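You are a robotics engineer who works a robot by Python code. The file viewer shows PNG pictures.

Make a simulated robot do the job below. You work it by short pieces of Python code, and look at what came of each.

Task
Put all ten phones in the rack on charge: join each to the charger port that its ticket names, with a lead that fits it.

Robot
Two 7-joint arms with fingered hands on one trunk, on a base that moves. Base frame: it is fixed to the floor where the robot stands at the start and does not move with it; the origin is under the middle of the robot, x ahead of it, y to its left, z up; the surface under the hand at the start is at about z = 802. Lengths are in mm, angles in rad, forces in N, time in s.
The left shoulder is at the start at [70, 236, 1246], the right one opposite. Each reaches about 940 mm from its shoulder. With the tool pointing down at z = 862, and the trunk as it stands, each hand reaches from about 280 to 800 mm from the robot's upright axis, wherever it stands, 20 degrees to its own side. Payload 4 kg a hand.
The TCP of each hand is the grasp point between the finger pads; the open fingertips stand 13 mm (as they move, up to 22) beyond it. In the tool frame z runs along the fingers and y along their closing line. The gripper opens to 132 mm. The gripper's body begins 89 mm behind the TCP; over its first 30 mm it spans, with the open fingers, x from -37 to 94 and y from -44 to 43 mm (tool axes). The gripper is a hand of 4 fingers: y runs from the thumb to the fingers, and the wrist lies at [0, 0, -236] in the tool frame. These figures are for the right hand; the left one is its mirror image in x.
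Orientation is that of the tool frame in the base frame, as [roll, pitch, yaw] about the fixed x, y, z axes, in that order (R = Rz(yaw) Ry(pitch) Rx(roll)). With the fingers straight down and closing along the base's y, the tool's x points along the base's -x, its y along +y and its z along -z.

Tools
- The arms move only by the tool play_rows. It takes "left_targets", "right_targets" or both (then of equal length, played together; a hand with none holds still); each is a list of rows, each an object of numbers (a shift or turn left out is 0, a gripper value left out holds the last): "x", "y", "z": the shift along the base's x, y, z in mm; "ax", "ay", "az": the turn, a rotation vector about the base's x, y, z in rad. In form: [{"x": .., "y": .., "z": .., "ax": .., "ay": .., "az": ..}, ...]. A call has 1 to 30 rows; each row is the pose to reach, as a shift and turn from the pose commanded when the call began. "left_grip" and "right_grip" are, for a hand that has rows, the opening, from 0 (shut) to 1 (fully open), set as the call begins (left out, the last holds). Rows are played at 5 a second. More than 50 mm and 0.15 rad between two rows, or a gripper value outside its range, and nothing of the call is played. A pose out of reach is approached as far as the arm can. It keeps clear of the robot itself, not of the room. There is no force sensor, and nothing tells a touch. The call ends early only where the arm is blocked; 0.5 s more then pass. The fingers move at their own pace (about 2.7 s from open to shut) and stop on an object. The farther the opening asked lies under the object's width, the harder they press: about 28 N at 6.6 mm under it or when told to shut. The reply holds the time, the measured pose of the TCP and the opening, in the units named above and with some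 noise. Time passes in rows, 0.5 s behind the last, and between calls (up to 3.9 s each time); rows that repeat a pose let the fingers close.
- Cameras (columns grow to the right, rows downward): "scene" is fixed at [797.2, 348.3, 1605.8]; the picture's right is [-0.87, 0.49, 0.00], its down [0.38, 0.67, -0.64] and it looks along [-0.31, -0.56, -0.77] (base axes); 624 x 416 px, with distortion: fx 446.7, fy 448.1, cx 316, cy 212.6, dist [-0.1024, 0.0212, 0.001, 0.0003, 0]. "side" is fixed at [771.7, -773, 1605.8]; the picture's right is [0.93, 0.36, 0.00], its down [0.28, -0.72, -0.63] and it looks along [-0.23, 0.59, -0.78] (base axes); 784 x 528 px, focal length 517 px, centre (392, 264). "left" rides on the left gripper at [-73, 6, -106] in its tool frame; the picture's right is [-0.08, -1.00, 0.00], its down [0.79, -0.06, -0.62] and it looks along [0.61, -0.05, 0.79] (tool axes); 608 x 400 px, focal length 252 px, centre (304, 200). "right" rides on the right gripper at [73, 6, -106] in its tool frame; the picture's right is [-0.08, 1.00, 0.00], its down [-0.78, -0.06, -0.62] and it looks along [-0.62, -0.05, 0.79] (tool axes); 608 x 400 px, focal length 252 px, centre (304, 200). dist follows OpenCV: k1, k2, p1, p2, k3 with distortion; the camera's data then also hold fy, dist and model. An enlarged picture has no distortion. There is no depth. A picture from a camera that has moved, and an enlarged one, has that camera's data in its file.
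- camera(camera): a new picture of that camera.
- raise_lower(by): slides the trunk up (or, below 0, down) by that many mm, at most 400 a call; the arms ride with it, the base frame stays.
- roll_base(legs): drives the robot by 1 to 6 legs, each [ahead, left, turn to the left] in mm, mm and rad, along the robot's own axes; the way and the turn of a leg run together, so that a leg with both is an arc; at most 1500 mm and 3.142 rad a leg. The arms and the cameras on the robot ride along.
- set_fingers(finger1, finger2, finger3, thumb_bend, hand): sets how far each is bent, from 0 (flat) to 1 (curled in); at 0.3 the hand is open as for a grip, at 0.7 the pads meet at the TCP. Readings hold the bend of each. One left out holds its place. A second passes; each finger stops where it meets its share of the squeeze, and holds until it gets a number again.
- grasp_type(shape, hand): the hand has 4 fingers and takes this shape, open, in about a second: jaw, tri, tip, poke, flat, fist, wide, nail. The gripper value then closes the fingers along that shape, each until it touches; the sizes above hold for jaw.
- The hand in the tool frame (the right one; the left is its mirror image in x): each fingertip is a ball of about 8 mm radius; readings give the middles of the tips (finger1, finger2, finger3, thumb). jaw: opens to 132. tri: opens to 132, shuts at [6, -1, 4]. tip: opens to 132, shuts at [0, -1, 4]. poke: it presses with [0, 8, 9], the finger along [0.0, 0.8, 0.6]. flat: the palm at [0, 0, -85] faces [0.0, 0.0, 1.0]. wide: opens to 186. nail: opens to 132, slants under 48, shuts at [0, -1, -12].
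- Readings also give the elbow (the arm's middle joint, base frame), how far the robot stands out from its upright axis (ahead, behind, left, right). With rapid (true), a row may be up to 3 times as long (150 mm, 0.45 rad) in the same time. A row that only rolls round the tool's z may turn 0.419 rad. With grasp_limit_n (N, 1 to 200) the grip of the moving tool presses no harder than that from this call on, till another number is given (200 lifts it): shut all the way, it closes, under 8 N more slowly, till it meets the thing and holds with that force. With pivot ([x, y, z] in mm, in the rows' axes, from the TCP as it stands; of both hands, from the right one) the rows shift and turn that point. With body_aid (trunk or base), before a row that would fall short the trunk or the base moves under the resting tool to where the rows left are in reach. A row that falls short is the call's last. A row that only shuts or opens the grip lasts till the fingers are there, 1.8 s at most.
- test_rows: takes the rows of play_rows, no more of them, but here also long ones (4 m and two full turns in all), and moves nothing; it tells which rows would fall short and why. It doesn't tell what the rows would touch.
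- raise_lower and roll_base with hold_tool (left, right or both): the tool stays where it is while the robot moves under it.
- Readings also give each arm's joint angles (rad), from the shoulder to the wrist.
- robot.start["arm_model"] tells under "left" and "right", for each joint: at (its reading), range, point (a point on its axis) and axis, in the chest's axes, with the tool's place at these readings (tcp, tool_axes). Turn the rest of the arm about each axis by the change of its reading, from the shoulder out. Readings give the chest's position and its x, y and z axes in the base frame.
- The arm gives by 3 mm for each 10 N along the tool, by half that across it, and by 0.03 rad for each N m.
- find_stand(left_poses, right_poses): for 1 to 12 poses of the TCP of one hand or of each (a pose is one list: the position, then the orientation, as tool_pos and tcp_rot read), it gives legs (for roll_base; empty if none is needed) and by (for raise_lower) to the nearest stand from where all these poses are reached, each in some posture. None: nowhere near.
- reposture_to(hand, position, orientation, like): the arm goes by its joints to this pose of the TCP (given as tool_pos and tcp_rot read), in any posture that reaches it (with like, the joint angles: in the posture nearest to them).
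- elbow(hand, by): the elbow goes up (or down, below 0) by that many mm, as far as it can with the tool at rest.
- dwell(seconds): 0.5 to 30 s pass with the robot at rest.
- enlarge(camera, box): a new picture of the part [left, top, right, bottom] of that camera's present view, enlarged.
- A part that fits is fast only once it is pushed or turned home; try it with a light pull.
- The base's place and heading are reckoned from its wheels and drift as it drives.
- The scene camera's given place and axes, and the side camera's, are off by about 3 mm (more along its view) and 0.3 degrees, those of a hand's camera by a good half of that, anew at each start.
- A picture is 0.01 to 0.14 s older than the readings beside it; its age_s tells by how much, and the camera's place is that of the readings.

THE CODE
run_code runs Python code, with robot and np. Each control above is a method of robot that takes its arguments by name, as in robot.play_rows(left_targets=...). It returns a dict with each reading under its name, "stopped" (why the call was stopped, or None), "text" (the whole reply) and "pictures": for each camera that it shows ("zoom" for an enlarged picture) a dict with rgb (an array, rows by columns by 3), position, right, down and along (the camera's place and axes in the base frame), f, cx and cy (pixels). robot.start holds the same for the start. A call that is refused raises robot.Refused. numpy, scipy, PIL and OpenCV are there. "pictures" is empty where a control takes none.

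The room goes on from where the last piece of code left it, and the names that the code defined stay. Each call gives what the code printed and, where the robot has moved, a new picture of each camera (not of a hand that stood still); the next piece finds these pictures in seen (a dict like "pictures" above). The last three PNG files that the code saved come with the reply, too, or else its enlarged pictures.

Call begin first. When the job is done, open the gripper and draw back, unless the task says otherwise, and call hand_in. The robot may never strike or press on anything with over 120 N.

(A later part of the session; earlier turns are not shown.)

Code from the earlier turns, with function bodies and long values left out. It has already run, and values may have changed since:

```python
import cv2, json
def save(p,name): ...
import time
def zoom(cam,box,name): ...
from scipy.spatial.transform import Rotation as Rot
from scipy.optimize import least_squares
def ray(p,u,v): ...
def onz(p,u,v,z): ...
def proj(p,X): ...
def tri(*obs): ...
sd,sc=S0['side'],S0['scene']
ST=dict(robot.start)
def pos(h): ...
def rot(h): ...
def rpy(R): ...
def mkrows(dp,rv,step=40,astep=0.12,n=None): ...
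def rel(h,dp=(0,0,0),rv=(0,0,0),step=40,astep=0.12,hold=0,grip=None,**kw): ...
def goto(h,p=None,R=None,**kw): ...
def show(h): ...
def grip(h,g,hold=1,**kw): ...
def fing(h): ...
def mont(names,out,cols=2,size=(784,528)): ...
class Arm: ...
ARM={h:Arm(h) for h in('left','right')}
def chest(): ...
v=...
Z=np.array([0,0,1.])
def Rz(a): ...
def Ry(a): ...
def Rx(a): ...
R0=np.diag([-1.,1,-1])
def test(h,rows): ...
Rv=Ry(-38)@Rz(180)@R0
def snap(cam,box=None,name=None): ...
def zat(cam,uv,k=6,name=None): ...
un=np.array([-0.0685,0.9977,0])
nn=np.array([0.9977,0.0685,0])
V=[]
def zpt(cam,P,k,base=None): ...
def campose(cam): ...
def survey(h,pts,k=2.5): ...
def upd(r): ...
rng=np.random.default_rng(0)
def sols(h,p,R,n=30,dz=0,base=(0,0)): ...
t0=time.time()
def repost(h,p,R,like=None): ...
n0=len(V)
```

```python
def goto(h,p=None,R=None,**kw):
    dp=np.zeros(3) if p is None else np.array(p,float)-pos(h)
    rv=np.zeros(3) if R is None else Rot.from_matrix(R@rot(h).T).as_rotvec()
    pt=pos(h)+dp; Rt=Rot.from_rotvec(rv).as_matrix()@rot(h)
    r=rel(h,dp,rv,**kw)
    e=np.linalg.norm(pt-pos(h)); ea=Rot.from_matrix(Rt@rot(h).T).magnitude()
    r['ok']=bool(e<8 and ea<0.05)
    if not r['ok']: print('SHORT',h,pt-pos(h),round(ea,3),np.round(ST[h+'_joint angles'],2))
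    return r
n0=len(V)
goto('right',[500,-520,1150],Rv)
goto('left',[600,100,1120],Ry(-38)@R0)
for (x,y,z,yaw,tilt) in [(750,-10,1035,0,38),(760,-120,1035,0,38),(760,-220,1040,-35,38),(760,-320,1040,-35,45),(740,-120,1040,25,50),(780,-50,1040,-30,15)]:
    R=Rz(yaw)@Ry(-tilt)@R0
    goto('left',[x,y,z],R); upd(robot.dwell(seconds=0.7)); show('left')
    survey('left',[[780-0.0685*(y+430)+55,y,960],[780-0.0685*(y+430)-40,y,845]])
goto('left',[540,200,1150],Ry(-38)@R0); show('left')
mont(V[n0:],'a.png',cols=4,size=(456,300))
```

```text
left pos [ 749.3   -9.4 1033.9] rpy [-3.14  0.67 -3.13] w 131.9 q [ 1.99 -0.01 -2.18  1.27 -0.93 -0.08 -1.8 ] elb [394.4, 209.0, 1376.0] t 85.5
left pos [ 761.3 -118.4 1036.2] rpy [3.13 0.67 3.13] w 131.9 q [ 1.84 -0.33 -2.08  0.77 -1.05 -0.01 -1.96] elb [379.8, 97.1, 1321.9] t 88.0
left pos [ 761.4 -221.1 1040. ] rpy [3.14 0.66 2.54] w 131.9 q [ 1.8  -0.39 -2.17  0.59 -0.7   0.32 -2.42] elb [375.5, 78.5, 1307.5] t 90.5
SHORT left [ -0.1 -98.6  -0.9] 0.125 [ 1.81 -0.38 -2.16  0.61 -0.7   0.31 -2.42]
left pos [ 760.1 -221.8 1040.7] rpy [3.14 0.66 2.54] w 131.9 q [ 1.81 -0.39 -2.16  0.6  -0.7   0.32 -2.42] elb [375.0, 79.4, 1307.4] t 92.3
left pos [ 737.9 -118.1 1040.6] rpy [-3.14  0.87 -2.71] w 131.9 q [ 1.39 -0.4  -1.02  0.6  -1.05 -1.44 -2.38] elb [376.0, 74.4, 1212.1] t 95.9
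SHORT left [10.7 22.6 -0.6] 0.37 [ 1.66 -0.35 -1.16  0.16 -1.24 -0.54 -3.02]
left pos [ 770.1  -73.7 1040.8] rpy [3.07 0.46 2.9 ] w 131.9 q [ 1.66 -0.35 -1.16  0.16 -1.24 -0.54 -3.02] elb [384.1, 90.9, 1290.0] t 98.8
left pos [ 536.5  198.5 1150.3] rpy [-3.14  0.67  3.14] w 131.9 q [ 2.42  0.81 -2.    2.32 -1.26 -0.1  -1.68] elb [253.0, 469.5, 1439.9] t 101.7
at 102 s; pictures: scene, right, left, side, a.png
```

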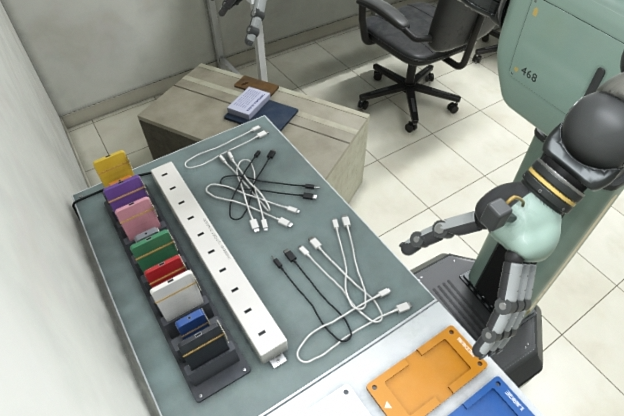

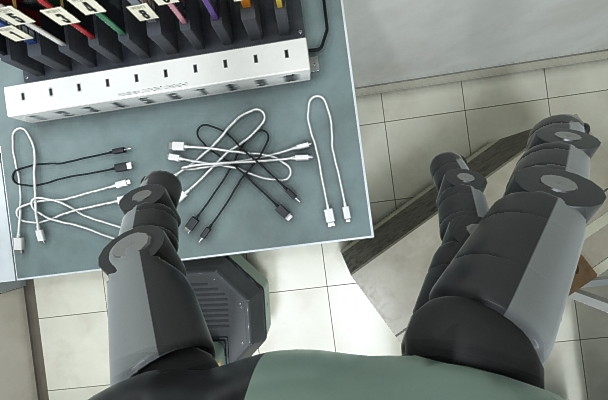

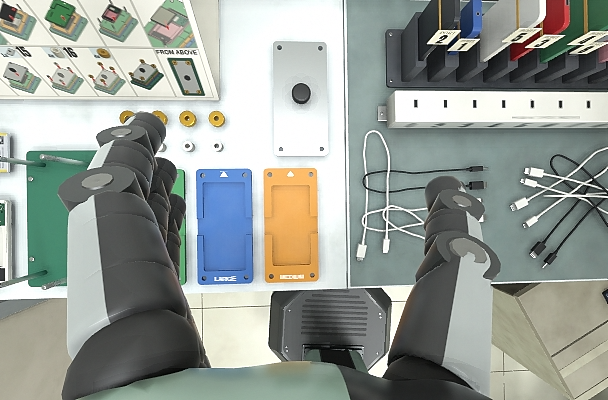

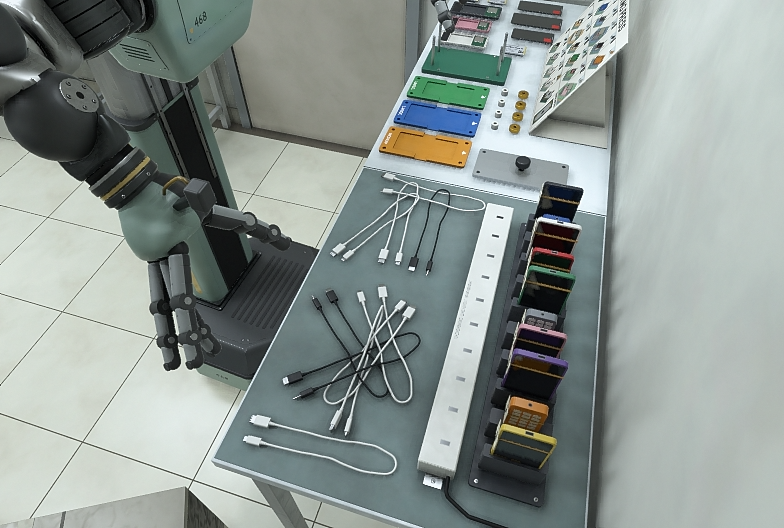

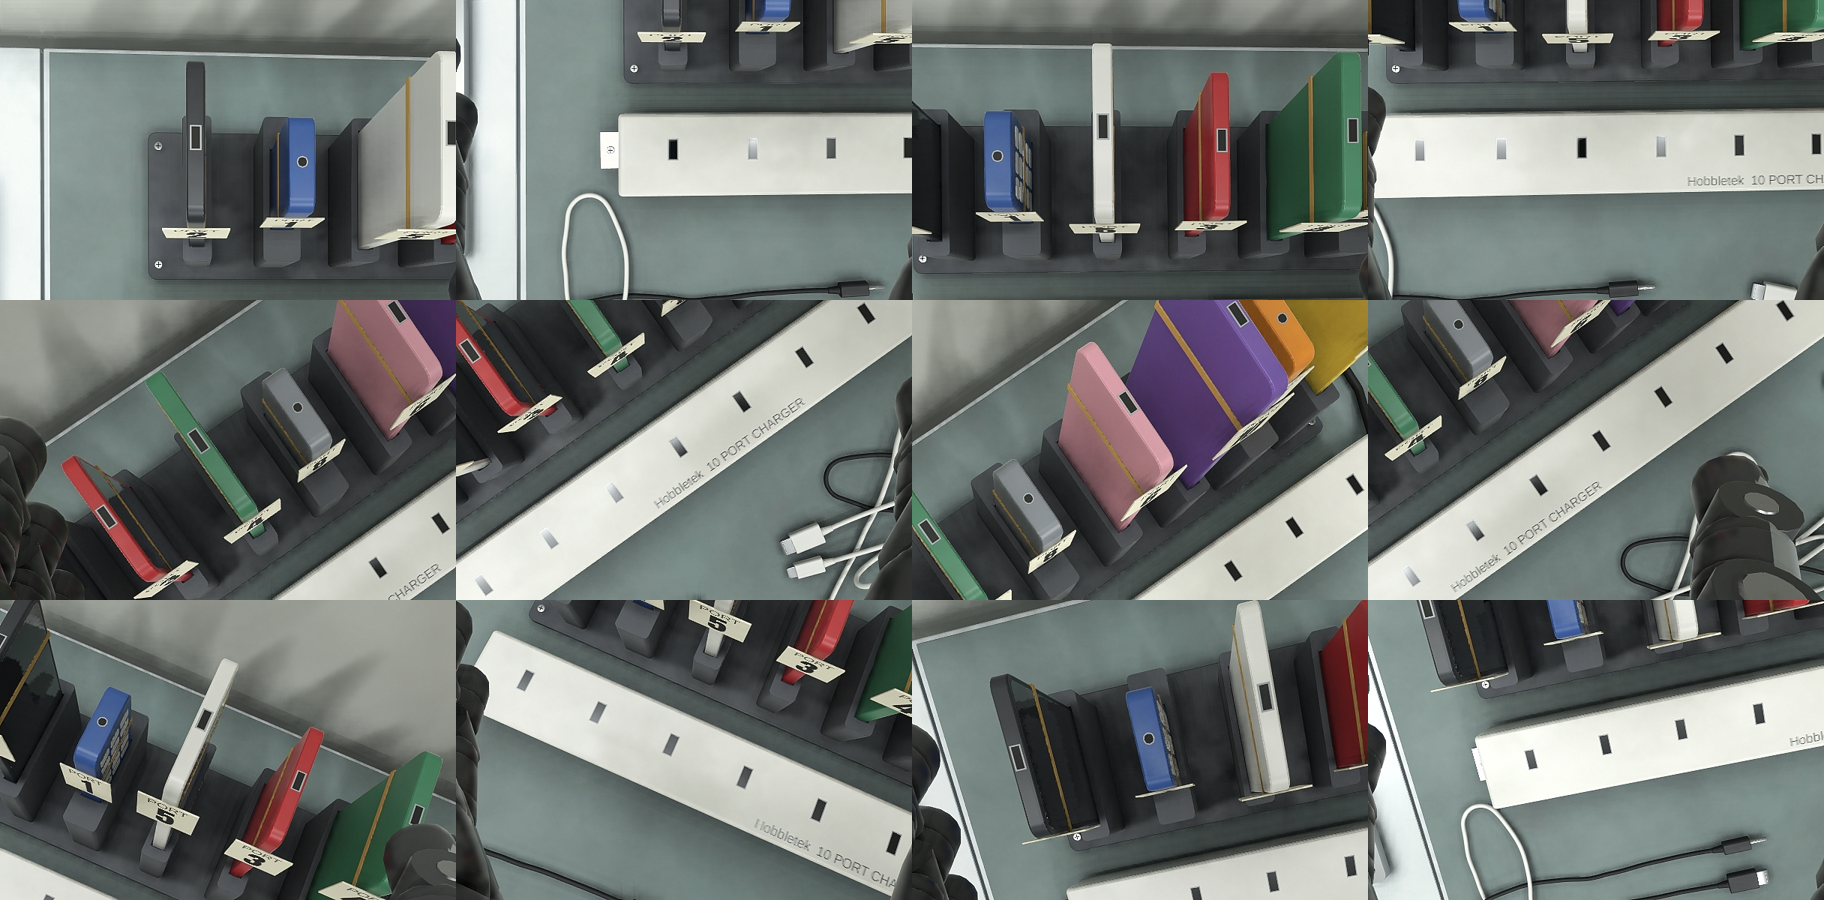

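```python
k=4/3
SK={}
SK['black']=tri((V[8],103,190),(V[n0],196*k,138*k))[0]
SK['blue']=tri((V[8],324,187),(V[n0],302*k,161*k),(V[n0+2],85*k,156*k))[0]
SK['white']=tri((V[8],381,135),(V[n0+2],191*k,126*k))[0]
SK['red']=tri((V[4],130,214),(V[n0+2],310*k,140*k))[0]
SK['green']=tri((V[4],278,176),(V[n0+2],441*k,130*k))[0]
SK['grey']=tri((V[4],435,195),(V[2],147,239))[0]
SK['pink']=tri((V[2],275,187),(V[n0+6],216*k,101*k))[0]
SK['purple']=tri((V[0],92,195),(V[2],449,145))[0]
SK['orange']=tri((V[0],277,209),(V[2],576,168))[0]
SK['yellow']=tri((V[0],433,158),(sc,109,153),(sd,526,434))[0]
P10=tri((V[1],1009-608,184),(sd,445,442),(sc,166,175))[0]; P1=tri((V[n0+1],(673-456)*k,149*k),(sd,499,217),(sc,262,334))[0]
P10=onz(V[1],1009-608,184,P1[2])
for i in range(10): SK[i+1]=P1+(P10-P1)*i/9
for a,b in SK.items(): print(a,b)
CAL={c:np.zeros(6) for c in('left','right','side','scene')}
def cal(p,c=None):
    if p.get('caled'): return p
    c=CAL[p['cam']] if c is None else c
    B=np.array([p['right'],p['down'],p['along']]).T; u,_,v=np.linalg.svd(B); B=u@v
    q=dict(p); q['position']=p['position']+B@c[:3]; B=B@cv2.Rodrigues(np.array(c[3:6],float))[0]
    q['right'],q['down'],q['along']=B.T; q['caled']=True; return q
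def rectify(p,C,e1,e2,half,res):
    g1=np.arange(-half[0],half[0]+1e-6,res); g2=np.arange(-half[1],half[1]+1e-6,res)
    P=C+g1[None,:,None]*e1+g2[:,None,None]*e2
    uv=proj(p,P.reshape(-1,3)).reshape(len(g2),len(g1),2).astype(np.float32)
    return cv2.remap(p['rgb'],uv[...,0],uv[...,1],cv2.INTER_CUBIC,borderMode=cv2.BORDER_REPLICATE)
def kind(n): return 'A' if isinstance(n,int) else ('P' if n in('blue','grey','orange') else 'C')
def detect(p,n,C=None,rng_=5.):
    C=SK[n] if C is None else C; res=0.1; kd=kind(n)
    uv=proj(p,C); H,W=p['rgb'].shape[:2]
    if not(25<uv[0]<W-25 and 25<uv[1]<H-25) or (C-p['position'])@p['along']<20: return None
    hw={'A':(7.2,3.2),'C':(4.7,1.8),'P':(2.35,2.35)}[kd]
    half=(hw[0]+1.5+rng_,hw[1]+1.5+rng_)
    im=rectify(p,C,nn,un,half,res).astype(np.float32).mean(2)
    g1=np.arange(-hw[0]-1.5,hw[0]+1.5+1e-6,res)[None,:]; g2=np.arange(-hw[1]-1.5,hw[1]+1.5+1e-6,res)[:,None]
    sdf=np.hypot(g1,g2)-hw[0] if kd=='P' else np.maximum(np.abs(g1)-hw[0],np.abs(g2)-hw[1])
    T=(np.tanh(sdf/0.3)).astype(np.float32); M=((sdf<(1.4 if kd=='A' else 0.65))).astype(np.float32)
    s=cv2.matchTemplate(im,T,cv2.TM_CCOEFF_NORMED,mask=M); s[~np.isfinite(s)]=0
    j,i=np.unravel_index(s.argmax(),s.shape)
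    if not(0<i<s.shape[1]-1 and 0<j<s.shape[0]-1): return None
    di=(s[j,i-1]-s[j,i+1])/(2*(s[j,i-1]-2*s[j,i]+s[j,i+1])); dj=(s[j-1,i]-s[j+1,i])/(2*(s[j-1,i]-2*s[j,i]+s[j+1,i]))
    Pp=C+((i+di-(s.shape[1]-1)/2)*nn+(j+dj-(s.shape[0]-1)/2)*un)*res
    return proj(p,Pp),float(s[j,i]),Pp
OBS=[]
for vi,p in enumerate(V):
    for n in SK:
        d=detect(cal(p),n,rng_=9)
        if d and d[1]>0.8: OBS.append((vi,n,d[0],d[1]))
print(len(OBS)); 
from collections import Counter
print(Counter(o[1] for o in OBS)); print(Counter(V[o[0]]['cam'] for o in OBS))
```

```text
black [811.94   3.76 957.11]
blue [816.12 -50.38 922.91]
white [ 819.95 -105.21  968.78]
red [ 823.39 -158.87  952.14]
green [ 827.08 -212.34  966.55]
grey [ 833.53 -266.06  921.09]
pink [ 836.73 -319.66  956.3 ]
purple [ 842.15 -374.32  968.74]
orange [ 846.6  -428.79  925.5 ]
yellow [ 843.69 -483.57  965.4 ]
1 [710.15  -3.96 844.03]
2 [714.45 -57.98 844.03]
3 [ 718.74 -112.01  844.03]
4 [ 723.03 -166.03  844.03]
5 [ 727.33 -220.05  844.03]
6 [ 731.62 -274.08  844.03]
7 [ 735.92 -328.1   844.03]
8 [ 740.21 -382.12  844.03]
9 [ 744.5  -436.15  844.03]
10 [ 748.8  -490.17  844.03]
196
Counter({5: 15, 'red': 13, 6: 13, 'grey': 12, 7: 12, 9: 11, 'blue': 11, 3: 11, 4: 11, 8: 10, 'green': 10, 'white': 10, 'pink': 9, 2: 9, 'purple': 8, 1: 8, 'orange': 7, 10: 7, 'black': 6, 'yellow': 3})
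Counter({'right': 85, 'left': 44, 'scene': 36, 'side': 31})
at 102 s; pictures: none, as the robot has not moved
```

```python
def BA(OBS,verbose=True):
    names=list(SK); cams=list(CAL)
    ts=sorted({(V[o[0]]['cam'],V[o[0]]['t']) for o in OBS if V[o[0]]['cam'] in('left','right')})
    x0=np.r_[np.concatenate([SK[n] for n in names]),np.concatenate([CAL[c] for c in cams]),np.zeros(6*len(ts))]
    byv={}
    for o in OBS: byv.setdefault(o[0],[]).append(o)
    def f(x,ret=False):
        P={n:x[3*i:3*i+3] for i,n in enumerate(names)}; o=3*len(names)
        C={c:x[o+6*i:o+6*i+6] for i,c in enumerate(cams)}; o+=24
        N={t:x[o+6*i:o+6*i+6] for i,t in enumerate(ts)}
        r=[];info=[]
        for vi,ob in byv.items():
            p=V[vi]; c=C[p['cam']]+N.get((p['cam'],p['t']),0); q=cal(p,c)
            Xs=np.array([P[b[1]] for b in ob]); uv=proj(q,Xs); dep=(Xs-q['position'])@q['along']
            e=(uv-np.array([b[2] for b in ob]))*dep[:,None]/p['f']
            r.append((e/(0.08 if p['cam'] in('left','right') else 0.15)).ravel()); info+=[(vi,b[1],ee) for b,ee in zip(ob,e)]
        if ret: return P,C,N,info
        pr=[C[c]/np.r_[[3]*3,[0.006]*3] for c in cams]+[N[t]/np.r_[[0.4]*3,[0.0012]*3] for t in ts]
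        r=np.concatenate(r); r=np.sign(r)*np.sqrt(2*4*np.log1p(r*r/4/2))
        return np.r_[r,np.concatenate(pr)]
    s=least_squares(f,x0,x_scale='jac',max_nfev=40)
    P,C,N,info=f(s.x,True)
    SK.update(P); CAL.update(C)
    e=np.array([np.linalg.norm(i[2]) for i in info]); print('median err',np.median(e),'90%',np.percentile(e,90),'n>0.5',(e>0.5).sum())
    if verbose:
        for c in cams: print(c,C[c][:3],C[c][3:]*1000)
        for t in ts: print(t,N[t][:3],N[t][3:]*1000)
    return info
t0=time.time()
info=BA(OBS,False)
OBS=[]
for vi,p in enumerate(V):
    for n in SK:
        d=detect(cal(p),n,rng_=3)
        if d and d[1]>0.8: OBS.append((vi,n,d[0],d[1]))
info=BA(OBS); print(time.time()-t0,len(OBS))
for a,b in SK.items(): print(a,b)
```

```text
median err 0.037507921302068176 90% 0.09839037344549392 n>0.5 0
median err 0.038242074394137626 90% 0.09838249886465086 n>0.5 0
left [-0.05 -1.64 -0.45] [-0.91  1.74 -2.05]
right [ 0.07  1.07 -0.55] [-1.29  0.12  1.24]
side [ 0.03  0.66 -5.62] [0.38 0.59 1.15]
scene [ 0.95  0.33 -2.52] [-2.22  1.2   1.88]
('left', 85.5) [ 0.22 -0.58  0.6 ] [ 1.47 -0.39  1.2 ]
('left', 88.0) [-0.87 -0.11  0.31] [ 0.37  0.79 -1.11]
('left', 90.5) [-0.32  0.07 -0.44] [0.73 0.02 0.81]
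('left', 92.3) [-0.24  0.15 -0.66] [-0.3   0.21  0.19]
('left', 95.9) [0.48 0.17 0.63] [-0.7  -0.84 -1.35]
('left', 98.8) [ 0.73  0.27 -0.45] [-1.61  0.27  0.18]
('right', 41.8) [-0.72  0.27 -0.2 ] [ 0.15 -1.33  0.59]
('right', 43.6) [0.34 0.48 0.42] [-0.72  0.47 -0.88]
('right', 45.3) [ 0.01 -0.49  0.43] [ 0.66 -0.18  1.31]
('right', 46.4) [ 0.01 -0.09  0.11] [ 0.36 -0.32 -0.96]
('right', 47.5) [-0.17 -0.64 -0.13] [ 1.51 -0.57  1.09]
('right', 49.5) [ 0.25 -0.08 -0.17] [ 0.4  -0.24 -0.21]
('right', 60.5) [ 0.61 -0.06 -0.35] [-0.58  0.25  1.26]
('right', 62.4) [-0.17  0.48 -0.08] [-1.07  0.4   0.51]
('right', 65.0) [-0.79 -0.32 -0.37] [ 0.3   0.92 -0.45]
('right', 67.3) [0.06 0.34 0.55] [-0.02  0.07 -0.48]
('right', 71.3) [1.05 0.2  0.16] [-0.77  0.96 -0.52]
('right', 74.7) [-0.48 -0.07 -0.37] [-0.28 -0.43 -1.22]
41.77889847755432 195
black [813.15   3.66 958.52]
blue [816.99 -50.34 924.48]
white [ 820.84 -104.31  968.55]
red [ 824.68 -158.3   950.58]
green [ 828.55 -212.24  964.63]
grey [ 832.4  -266.19  920.43]
pink [ 836.29 -320.12  956.49]
purple [ 840.14 -374.1   970.55]
orange [ 843.97 -428.05  928.43]
yellow [ 847.88 -482.04  958.46]
1 [712.08  -3.5  844.31]
2 [715.84 -57.5  844.31]
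3 [ 719.77 -111.5   844.41]
4 [ 723.66 -165.45  844.35]
5 [ 727.55 -219.44  844.34]
6 [ 731.44 -273.38  844.32]
7 [ 735.29 -327.36  844.32]
8 [ 739.15 -381.32  844.26]
9 [ 742.98 -435.34  844.23]
10 [ 746.9  -489.31  844.22]
at 102 s; pictures: none, as the robot has not moved
```

```python
import pickle
un=(SK[1]-SK[10]); un[2]=0; un/=np.linalg.norm(un); nn=np.cross(un,Z); print(un,nn,np.degrees(np.arctan2(nn[1],nn[0])))
pickle.dump(dict(SK=SK,CAL=CAL),open('map.pkl','wb'))
goto('right',[470,-560,900],Rv); upd(robot.dwell(seconds=0.7)); show('right')
a=cal(zpt('right',[470,-560,806],5)); 
goto('right',[500,-560,880],Ry(-5)@Rz(180)@R0); upd(robot.dwell(seconds=0.7)); show('right')
b=cal(zpt('right',[470,-560,806],5)); 
c=cal(zpt('side',[470,-560,806],8))
mont([a,b,c],'a.png',size=(912,600))
```

```text
[-0.07  1.    0.  ] [ 1.    0.07 -0.  ] 4.099525194097066
right pos [ 467.1 -556.6  900.7] rpy [-3.14 -0.66  0.  ] w 131.1 q [ 0.7   1.83 -1.28  1.98 -0.33 -0.12 -3.02] elb [36.3, -579.6, 1305.9] t 104.6
right pos [ 500.5 -560.7  881.7] rpy [ 3.14 -0.09  0.  ] w 131.1 q [ 1.55  1.31 -1.72  1.44 -1.3   0.   -3.01] elb [190.7, -561.7, 1243.2] t 107.4
at 107 s; pictures: scene, right, side, a.png
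```

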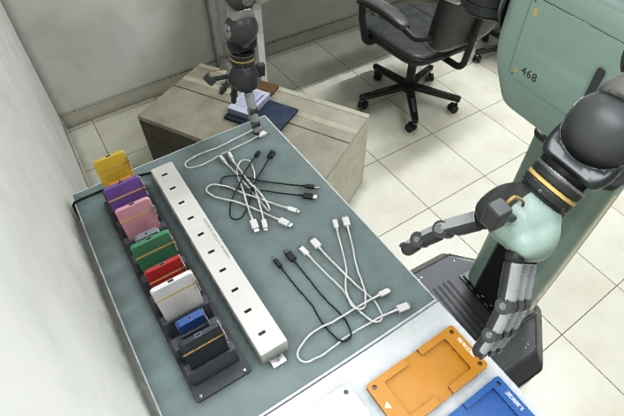

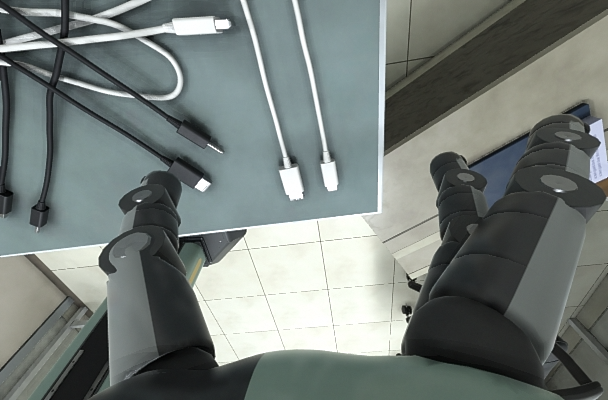

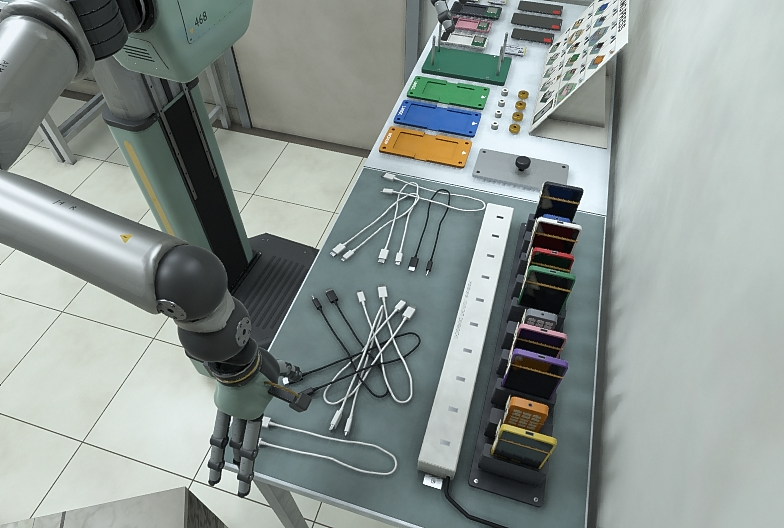

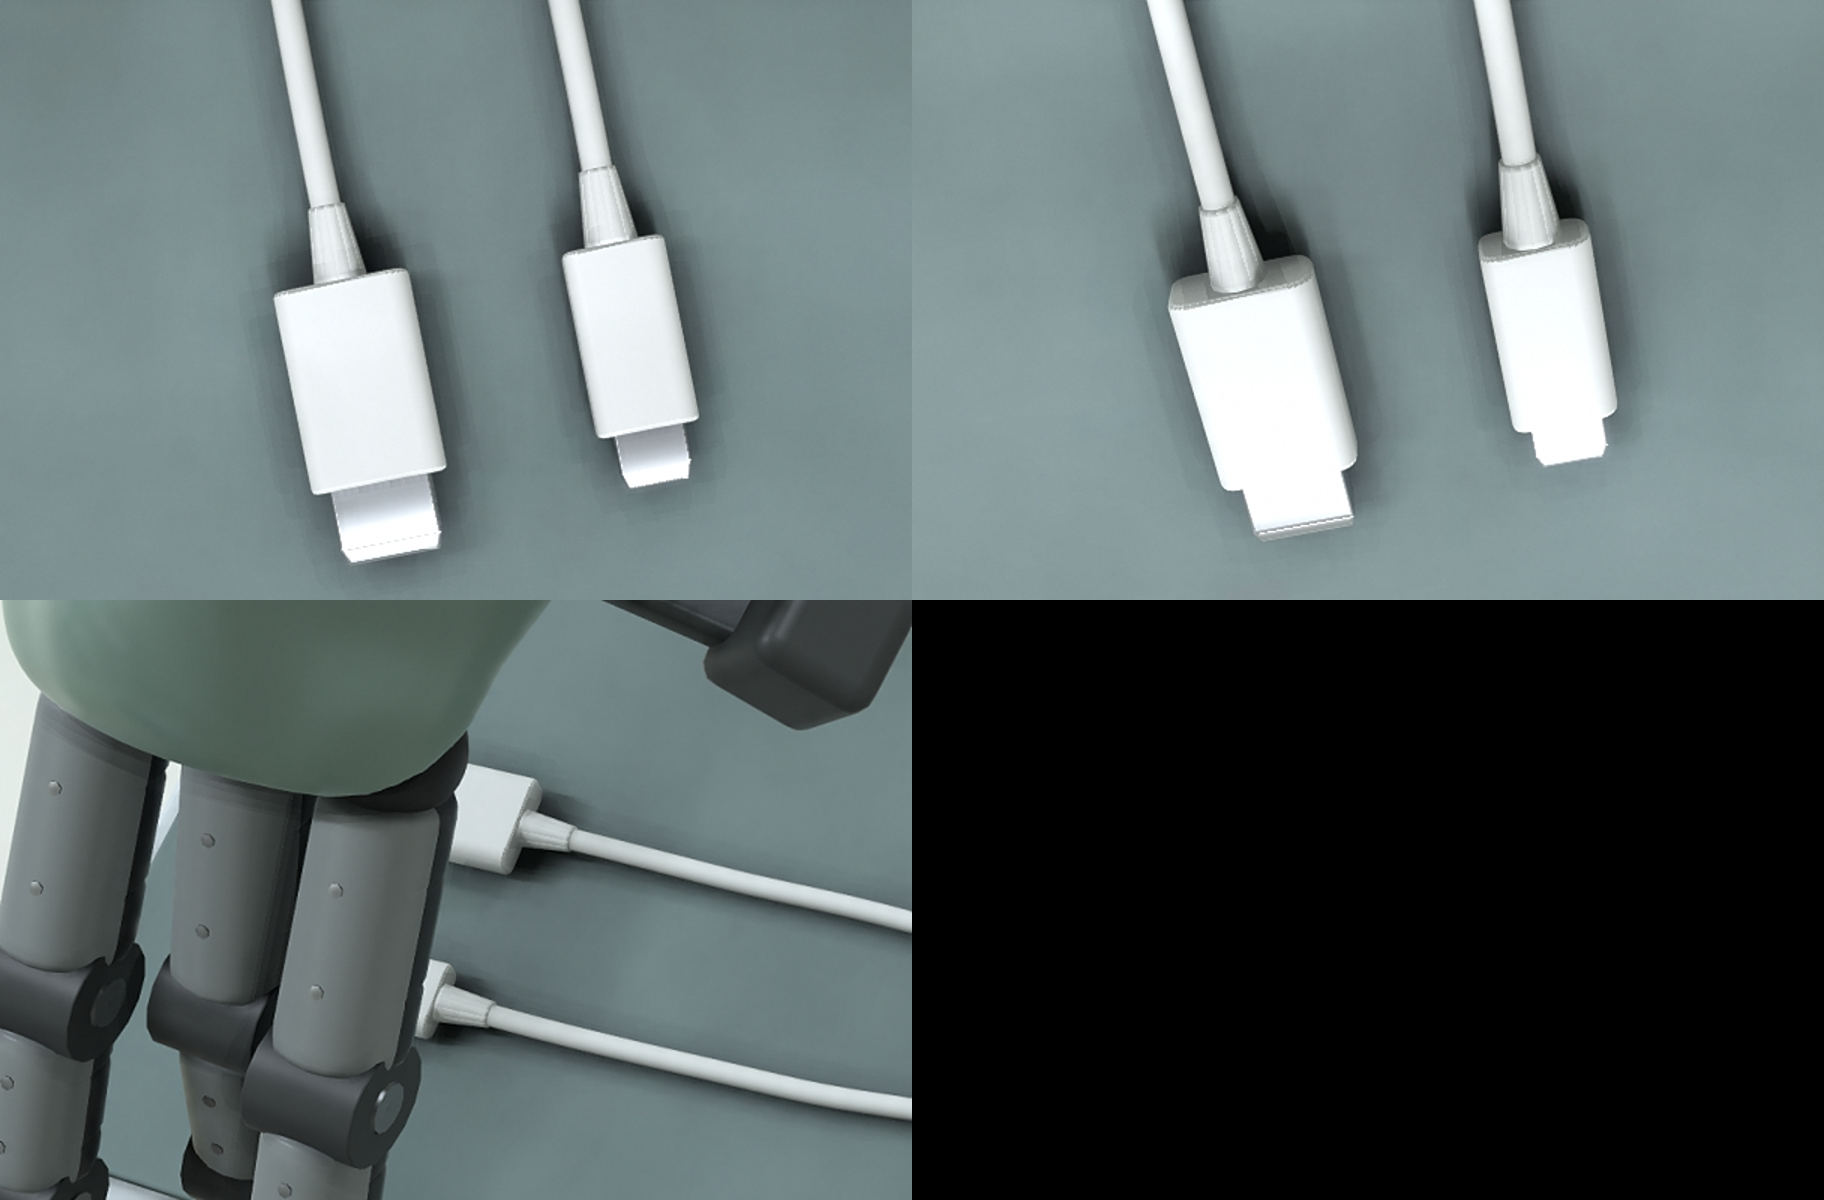

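```python
src=r'''
from scipy.ndimage import map_coordinates, gaussian_filter
DIM={'A':dict(L=24,W=16,T=8.5,rc=2.5,l=9,w=12,t=4.5,ch=0.9,cl=1.5,sl=9,r1=3.2,r2=2.1),
     'C':dict(L=22,W=12,T=7,rc=2.5,l=6.5,w=8.3,t=2.6,ch=0.7,cl=1.5,sl=9,r1=3.0,r2=2.1),
     'P':dict(L=22,W=9,T=9,rc=2.5,l=9,w=3.5,t=3.5,ch=0.7,cl=1.5,sl=9,r1=3.0,r2=2.1)}
def rrect(W,T,rc,n=5):
    o=[]
    for k,(sx,sy) in enumerate([(1,1),(-1,1),(-1,-1),(1,-1)]):
        for a in np.linspace(0,np.pi/2,n)+k*np.pi/2: o.append((sx*(W/2-rc)+rc*np.cos(a),sy*(T/2-rc)+rc*np.sin(a)))
    return np.array(o)
def parts(kd,D=None):
    D=DIM[kd] if D is None else D
    ring=lambda s,c: np.c_[np.full(len(c),s),c]
    b=rrect(D['W'],D['T'],D['rc']); body=np.r_[ring(0,b),ring(-D['L'],b)]
    rm=(lambda w,t: rrect(w,t,w/2*0.999)) if kd=='P' else (lambda w,t: rrect(w,t,0.05,2))
    m=rm(D['w'],D['t']); m2=rm(D['w']-2*D['ch'],D['t']-2*D['ch'])
    metal=np.r_[ring(0,m),ring(D['l']-D['cl'],m),ring(D['l'],m2)]
    c=lambda r: rrect(2*r,2*r,r*0.999)
    sr=np.r_[ring(-D['L'],c(D['r1'])),ring(-D['L']-D['sl'],c(D['r2']))]
    return [body,metal,sr]
def ctrl(p,O,R,PT,occ=(),sp=0.7):
    """outline samples: (part, i0, i1, frac), uv, normal"""
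    W3=[O+q@R.T for q in PT]; UV=[proj(p,w) for w in W3]
    H=[cv2.convexHull(u.astype(np.float32),returnPoints=False).ravel() for u in UV]
    sc=p['f']/((O-p['position'])@p['along']); out=[]
    Hh,Ww=p['rgb'].shape[:2]
    for k,(h,u) in enumerate(zip(H,UV)):
        cen=u[h].mean(0)
        for i0,i1 in zip(h,np.roll(h,-1)):
            e=u[i1]-u[i0]; Ln=np.linalg.norm(e); n=int(Ln/sc/sp)
            if n<1: continue
            nr=np.array([e[1],-e[0]])/Ln
            if nr@(u[i0]-cen)<0: nr=-nr
            for fr in (np.arange(n)+0.5)/n:
                x=u[i0]+fr*e
                if not(6<x[0]<Ww-6 and 6<x[1]<Hh-6): continue
                if any(j!=k and cv2.pointPolygonTest(UV[j][H[j]].astype(np.float32),(float(x[0]),float(x[1])),True)>-0.3*sc for j in range(len(PT))): continue
                X3=W3[k][i0]+fr*(W3[k][i1]-W3[k][i0]); d=X3-p['position']; dl=np.linalg.norm(d); d=d/dl; hid=False
                for (c,r) in occ:
                    v=c-p['position']; tt=v@d; dd=v@v-tt*tt
                    if dd<r*r and tt-np.sqrt(r*r-dd)<dl+0.5: hid=True;break
                if hid: continue
                out.append((k,i0,i1,fr,x[0],x[1],nr[0],nr[1]))
    return np.array(out).reshape(-1,8),sc
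def edgesearch(p,C,rad,sc):
    if 'g' not in p: p['g']=gaussian_filter(np.sqrt(p['rgb'].astype(np.float32)),(0.7,0.7,0))
    s=np.arange(-np.ceil(rad)-1,np.ceil(rad)+1.01,0.5); x=C[:,4:6]; n=C[:,6:8]; tg=np.c_[-n[:,1],n[:,0]]
    prof=0
    for o in(-0.25*sc,0,0.25*sc):
        q=x[:,None]+o*tg[:,None]+s[None,:,None]*n[:,None]
        prof=prof+np.stack([map_coordinates(p['g'][...,ch],[q[...,1],q[...,0]],order=1,mode='nearest') for ch in range(3)],-1)
    g=np.linalg.norm(prof[:,2:]-prof[:,:-2],axis=2)/3; s=s[1:-1]
    gw=np.minimum(g,2.0+0.25*g)*np.exp(-0.5*(s/rad/0.8)**2)[None]
    j=np.clip(gw.argmax(1),1,len(s)-2); r=np.arange(len(j))
    for _ in range(2): j=np.clip(j+(g[r,j+1]>g[r,j])*1-(g[r,j-1]>g[r,j])*1,1,len(s)-2)
    den=g[r,j-1]-2*g[r,j]+g[r,j+1]; dj=np.where(den<-1e-6,(g[r,j-1]-g[r,j+1])/(2*np.minimum(den,-1e-6)),0).clip(-1,1)
    return s[j]+0.5*dj, np.clip((g[r,j]-0.12)/0.6,0,1)
def fitplug(views,kd,O,R,occ=(),rads=(2.5,1.8,1.2,0.8,0.6,0.4),sig=(5,5,5,0.3,0.3,0.3),fitdim=(),D=None):
    """views calibrated; sig: prior sigmas, world translation and world rotation"""
    O0,R0_=np.array(O,float),np.array(R,float); D=dict(DIM[kd] if D is None else D); x=np.zeros(6+len(fitdim)); sg=np.r_[sig,[1.5]*len(fitdim)]; D0=dict(D)
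    def un_(x):
        D=dict(D0)
        for i,k in enumerate(fitdim): D[k]=D0[k]+x[6+i]
        return O0+x[:3],cv2.Rodrigues(x[3:6].copy())[0]@R0_,parts(kd,D),D
    for rad in rads:
        O,R,PT,D=un_(x); data=[]
        for p in views:
            C,sc=ctrl(p,O,R,PT,occ)
            if len(C)<3: continue
            off,w=edgesearch(p,C,max(rad*sc,1.5),sc); data.append((p,C,sc,C[:,4:6]+off[:,None]*C[:,6:8],w))
        def res(x):
            O,R,PT,_=un_(x); r=[]; A=np.concatenate(PT); st=np.r_[0,np.cumsum([len(q) for q in PT])]
            for p,C,sc,tg,w in data:
                k=st[C[:,0].astype(int)]; a=A[k+C[:,1].astype(int)]; b=A[k+C[:,2].astype(int)]
                uv=proj(p,O+(a+C[:,3:4]*(b-a))@R.T); r.append(((uv-tg)*C[:,6:8]).sum(1)/sc)
            return np.concatenate(r)
        w0=np.concatenate([d[4] for d in data])
        for it in range(4):
            r=res(x); J=np.stack([(res(x+np.eye(len(x))[i]*1e-4)-r)/1e-4 for i in range(len(x))],1)
            c=max(rad*(0.5 if it<2 else 0.3),0.12); w=w0/(1+(r/c)**2)/0.5**2
            Hs=J.T@(J*w[:,None])+np.diag(1/sg**2)
            x=x-np.linalg.solve(Hs,J.T@(w*r)+x/sg**2)
    O,R,PT,D=un_(x); r=res(x); i=0; q=[]
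    for d in data:
        n=len(d[4]); q.append((n,round(float(np.mean((np.abs(r[i:i+n])<0.25)&(d[4]>0.15))),2))); i+=n
    return O,R,dict(q=q,D=D,sd=np.sqrt(np.diag(np.linalg.inv(Hs)))[:6])
def overlay(p,kd,O,R,D=None,half=28,size=420,extra=()):
    c=O-R[:,0]*9; uv=proj(p,c); sc=p['f']/((c-p['position'])@p['along']); k=size/(2*half*sc)
    M=np.array([[k,0,size/2-k*uv[0]],[0,k,size/2-k*uv[1]]])
    im=cv2.warpAffine((255*(p['rgb']/255.)**0.75).astype(np.uint8),M,(size,size),flags=cv2.INTER_CUBIC)
    for q,col in zip(parts(kd,D),[(255,0,0),(0,255,0),(0,128,255)]):
        u=proj(p,O+q@R.T)*k+M[:,2]; h=cv2.convexHull(u.astype(np.float32)).reshape(-1,2)
        cv2.polylines(im,[(h*16).astype(np.int32)],True,col,1,cv2.LINE_AA,4)
    for e in extra:
        u=proj(p,e)*k+M[:,2]; cv2.polylines(im,[(u*16).astype(np.int32)],True,(255,255,0),1,cv2.LINE_AA,4)
    return im
def strip(ims,name='a.png',cols=None):
    cols=cols or len(ims); mont(ims,name,cols=cols,size=ims[0].shape[1::-1])
def flatR(yaw,roll=0):
    return Rz(yaw)@Rx(roll)
'''
open('fit.py','w').write(src); exec(src)
va,vb,vc=a,b,c
OA=onz(va,380/1.5,481/1.5,806); OC=onz(va,648/1.5,428/1.5,805.5)
dA=OA-onz(va,340/1.5,281/1.5,806); dC=OC-onz(va,614/1.5,245/1.5,805.5)
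ims=[]
for kd,O,d in(('A',OA,dA),('C',OC,dC)):
    R=flatR(np.degrees(np.arctan2(d[1],d[0])))
    O,R,inf=fitplug([va,vb],kd,O,R,sig=(3,3,3,0.02,0.02,0.2))
    O,R,inf=fitplug([va,vb],kd,O,R,sig=(3,3,3,0.02,0.02,0.2),fitdim=('L','W','T','l','w','r1','r2','sl','rc'),rads=(0.8,0.6,0.4,0.3))
    print(kd,O,R[:,0],inf)
    ims+=[overlay(p,kd,O,R,inf['D']) for p in(va,vb,vc)]
strip(ims,cols=3)
```

```text
A [ 451.22 -548.68  807.25] [-0.99 -0.13 -0.03] {'q': [(141, 0.99), (130, 0.91)], 'D': {'L': np.float64(23.86943548948832), 'W': np.float64(15.84594386276833), 'T': np.float64(9.192094428420251), 'rc': np.float64(2.337222652483609), 'l': np.float64(8.74928085773143), 'w': np.float64(11.328929198814777), 't': 4.5, 'ch': 0.9, 'cl': 1.5, 'sl': np.float64(8.43895996755962), 'r1': np.float64(3.269072175496189), 'r2': np.float64(2.262559890088854)}, 'sd': array([0.29, 0.08, 0.29, 0.02, 0.01, 0.  ])}
C [ 455.52 -580.35  806.82] [-0.99 -0.14 -0.02] {'q': [(114, 1.0), (103, 0.94)], 'D': {'L': np.float64(21.902176190025962), 'W': np.float64(11.870389553880438), 'T': np.float64(7.623074538354379), 'rc': np.float64(1.4532605636221667), 'l': np.float64(6.371620616136915), 'w': np.float64(8.017295169532531), 't': 2.6, 'ch': 0.7, 'cl': 1.5, 'sl': np.float64(8.943273689334605), 'r1': np.float64(3.2570165727791482), 'r2': np.float64(2.2140343180356523)}, 'sd': array([0.44, 0.1 , 0.5 , 0.02, 0.02, 0.  ])}
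at 107 s; pictures: a.png
```

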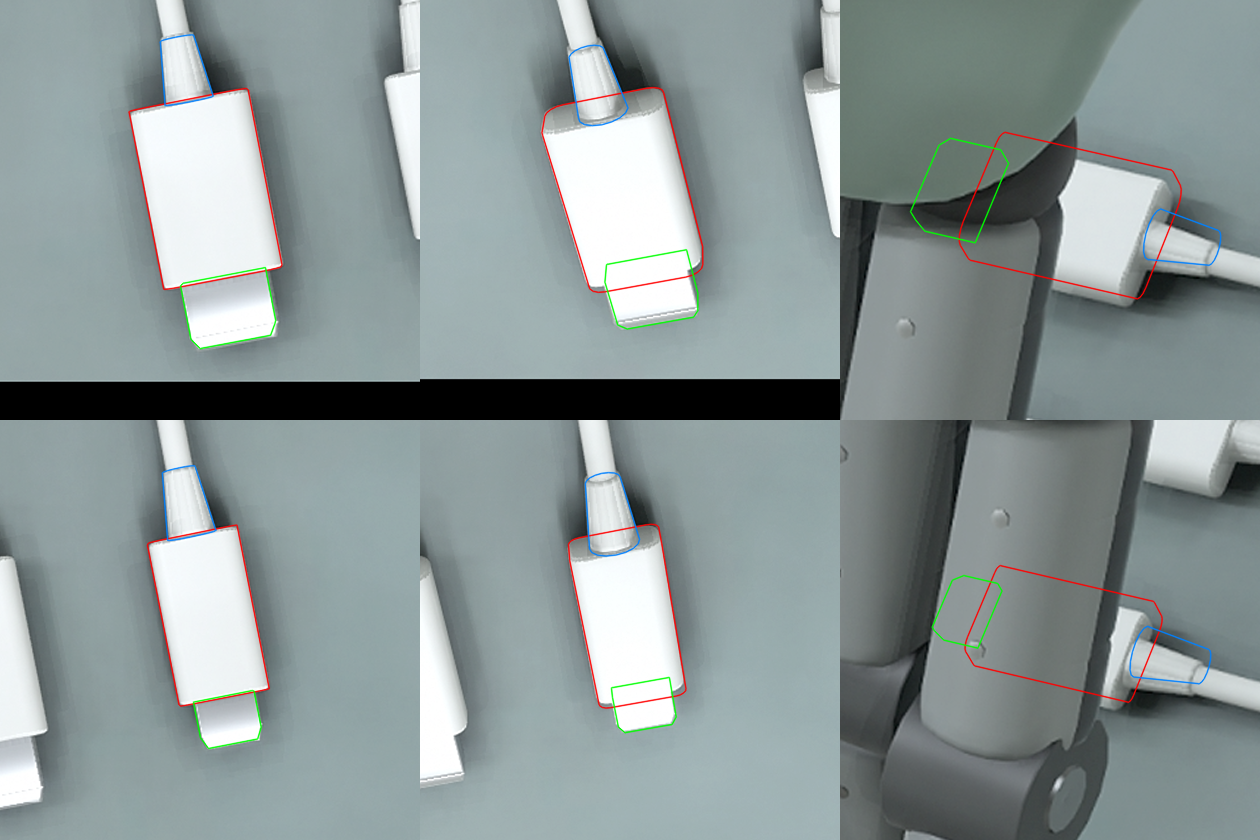

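```python
DIM['A'].update(T=8,w=11.7,l=9,r1=3.25,r2=2.2,sl=8.7); DIM['C'].update(T=7,w=8.2,l=6.5,r1=3.25,r2=2.2,rc=2.2)
TZ=802.
OA,RA,inf=fitplug([va,vb],'A',[451.2,-548.7,806],flatR(-172.5),sig=(3,3,0.01,0.001,0.001,0.2)); print(OA,RA[:,0],inf['q'])
def toolR(zt,xt):
    zt=np.array(zt,float);zt/=np.linalg.norm(zt);xt=np.array(xt,float);xt=xt-zt*(xt@zt);xt/=np.linalg.norm(xt); return np.c_[xt,np.cross(zt,xt),zt]
PIN=np.array([0,-1.2,4.5])
Rg=toolR(-Z,RA[:,0])
G=OA-13*RA[:,0]; G[2]=TZ+8
rel('right',(0,0,20),(0,0,-1.5),astep=0.3)
goto('right',G+[0,0,35]-Rg@PIN,Rg,grip=0.16); grip('right',0.16,hold=4); show('right'); fing('right')
def occl(h):
    T=np.array(ST[h+'_fingertips']); o=[]
    for i,sg in((1,1),(3,-1)):
        for s in np.arange(0,41,5.): o.append((pos(h)+rot(h)@(T[i]+s*np.array([0,sg*0.7,-0.7])),8.8+s*0.09))
    return o
v=cal(zpt('right',G,4)); O,R,inf=fitplug([v],'A',OA,RA,occ=occl('right'),sig=(3,3,0.01,0.001,0.001,0.2)); print(O,R[:,0],inf['q'])
strip([overlay(v,'A',O,R,half=50,size=600)])
```

```text
[ 451.17 -548.5   806.  ] [-0.99 -0.13 -0.  ] [(141, 0.91), (132, 0.45)]
Traceback (most recent call last):
  File "code21", line 10, in <module>
    rel('right',(0,0,20),(0,0,-1.5),astep=0.3)
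    ~~~^^^^^^^^^^^^^^^^^^^^^^^^^^^^^^^^^^^^^^^
  File "code4", line 24, in rel
    r=upd(robot.play_rows(**a,**kw))
          ~~~~~~~~~~~~~~~^^^^^^^^^^
Refused: row 1 steps farther than a row can; nothing moved
at 107 s; pictures: scene, side
```

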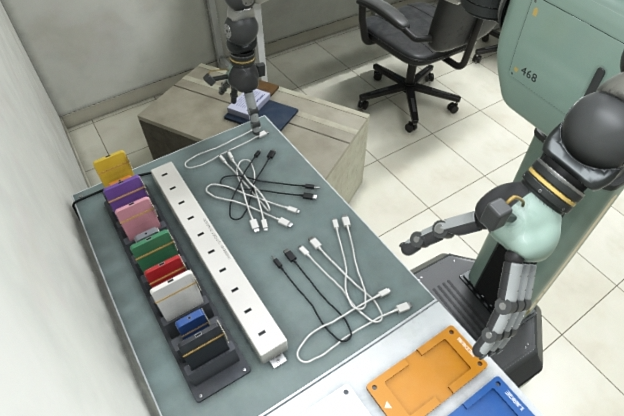

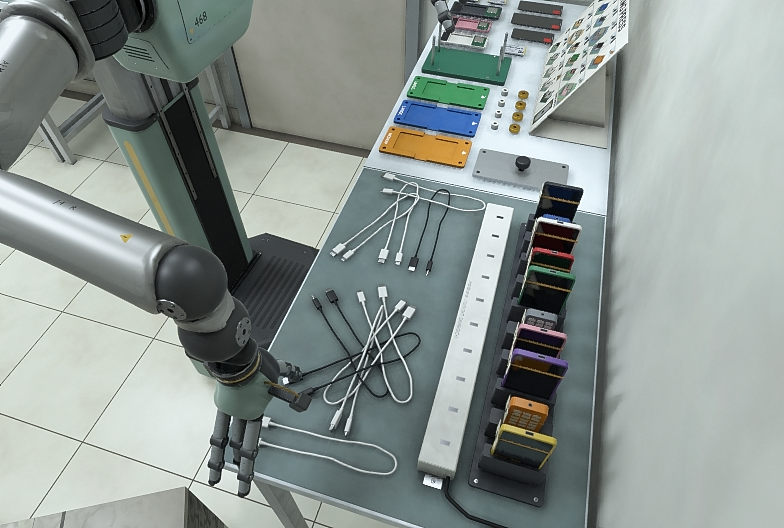

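```python
rel('right',(0,0,20),(0,0,-1.5),astep=0.14)
goto('right',G+[0,0,35]-Rg@PIN,Rg,grip=0.16); grip('right',0.16,hold=4); show('right'); fing('right')
def occl(h):
    T=np.array(ST[h+'_fingertips']); o=[]
    for i,sg in((1,1),(3,-1)):
        for s in np.arange(0,41,5.): o.append((pos(h)+rot(h)@(T[i]+s*np.array([0,sg*0.7,-0.7])),8.8+s*0.09))
    return o
v=cal(zpt('right',G,4)); O,R,inf=fitplug([v],'A',OA,RA,occ=occl('right'),sig=(3,3,0.01,0.001,0.001,0.2)); print(O,R[:,0],inf['q'])
strip([overlay(v,'A',O,R,half=50,size=600)])
print(G+[0,0,35]-Rg@PIN)
```

```text
right pos [ 463.5 -548.3  848.6] rpy [-3.14 -0.   -3.01] w 21.3 q [ 1.59  1.3  -1.88  1.49 -1.28  0.02  0.06] elb [191.7, -562.8, 1244.9] t 114.1
right tip w 21.3 bend [0.02, 0.64, 0.02, 0.64] tips [[22.9, 100.3, -10.2], [-0.3, 18.0, 4.9], [-23.4, 100.5, -9.9], [-0.4, -20.0, 3.0]] t 114.1
[ 453.25 -549.5   806.  ] [-0.99 -0.14 -0.  ] [(124, 0.88)]
[ 463.9 -545.6  849.5]
at 114 s; pictures: scene, right, side, a.png
```

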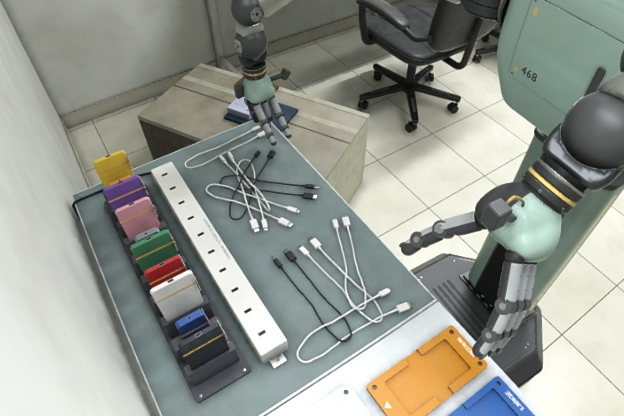

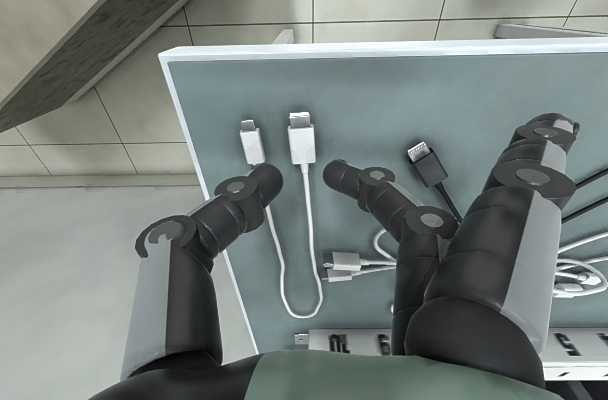

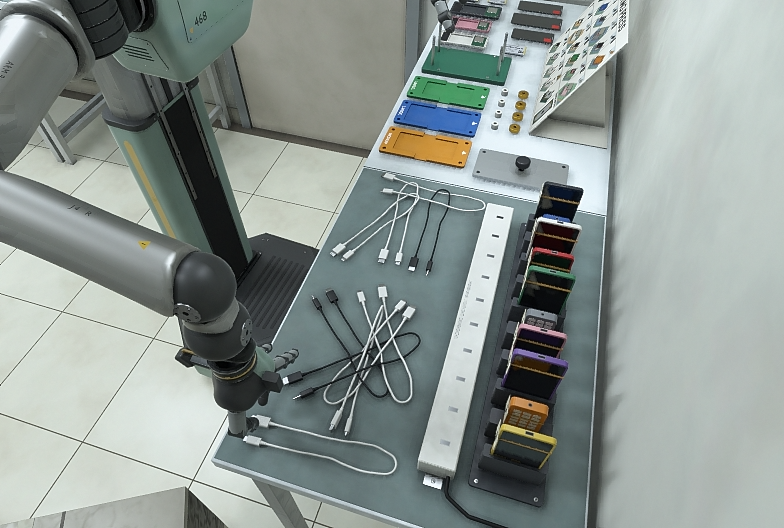

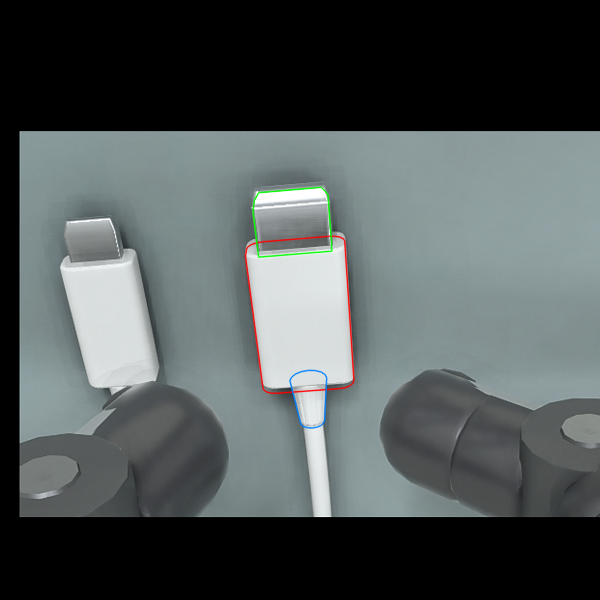

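```python
def fine(h,p,R=None,n=2,tol=0.7,**kw):
    for i in range(n):
        r=goto(h,p,R,hold=2,**kw)
        if not r['ok'] or r.get('stopped'): break
        if np.linalg.norm(p-pos(h))<tol: break
    return r
G=np.array([452.2,-549,806])-13*R[:,0]; G[2]=TZ+8
fine('right',G+[0,0.5,12]-Rg@PIN,Rg); show('right')
rel('right',G+[0,0.5,0]-Rg@PIN-pos('right'),step=4,hold=2); show('right')
a=snap('right',[204,110,404,240]); 
grip('right',0.0,hold=8,grasp_limit_n=10); fing('right'); show('right')
b=snap('right',[204,110,404,240]); 
rel('right',(0,0,30),step=8,hold=2); fing('right'); show('right')
c=snap('right',[204,110,404,240]); d=zpt('side',pos('right'),6)
mont([a,b,c,d],'a.png',size=(608,400))
```

```text
right pos [ 464.7 -545.9  826.8] rpy [-3.14 -0.   -3.01] w 21.3 q [ 1.58  1.28 -1.95  1.48 -1.2   0.03  0.08] elb [197.8, -560.2, 1242.0] t 115.0
right pos [ 464.7 -544.2  816. ] rpy [-3.14 -0.   -3.01] w 21.5 q [ 1.56  1.27 -1.96  1.47 -1.18  0.03  0.08] elb [200.0, -558.0, 1240.0] t 116.4
right tip w 11.6 bend [0.11, 0.67, 0.1, 0.66] tips [[23.4, 91.8, -3.6], [0.7, 12.9, 4.7], [-22.4, 92.6, -3.9], [0.3, -16.1, 4.5]] t 118.3
right pos [ 464.6 -544.1  816.2] rpy [-3.14 -0.   -3.01] w 11.6 q [ 1.56  1.27 -1.96  1.47 -1.18  0.03  0.08] elb [200.0, -558.0, 1240.0] t 118.3
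right tip w 0.0 bend [0.08, 0.71, 0.07, 0.7] tips [[22.5, 95.4, -6.8], [0.0, 4.0, 5.1], [-23.1, 96.3, -7.5], [-0.4, -7.7, 3.5]] t 120.0
right pos [ 466.  -545.2  844.1] rpy [-3.14 -0.   -3.01] w 0.0 q [ 1.61  1.29 -1.92  1.49 -1.26  0.03  0.08] elb [195.4, -561.2, 1250.0] t 120.0
at 120 s; pictures: scene, right, side, a.png
```

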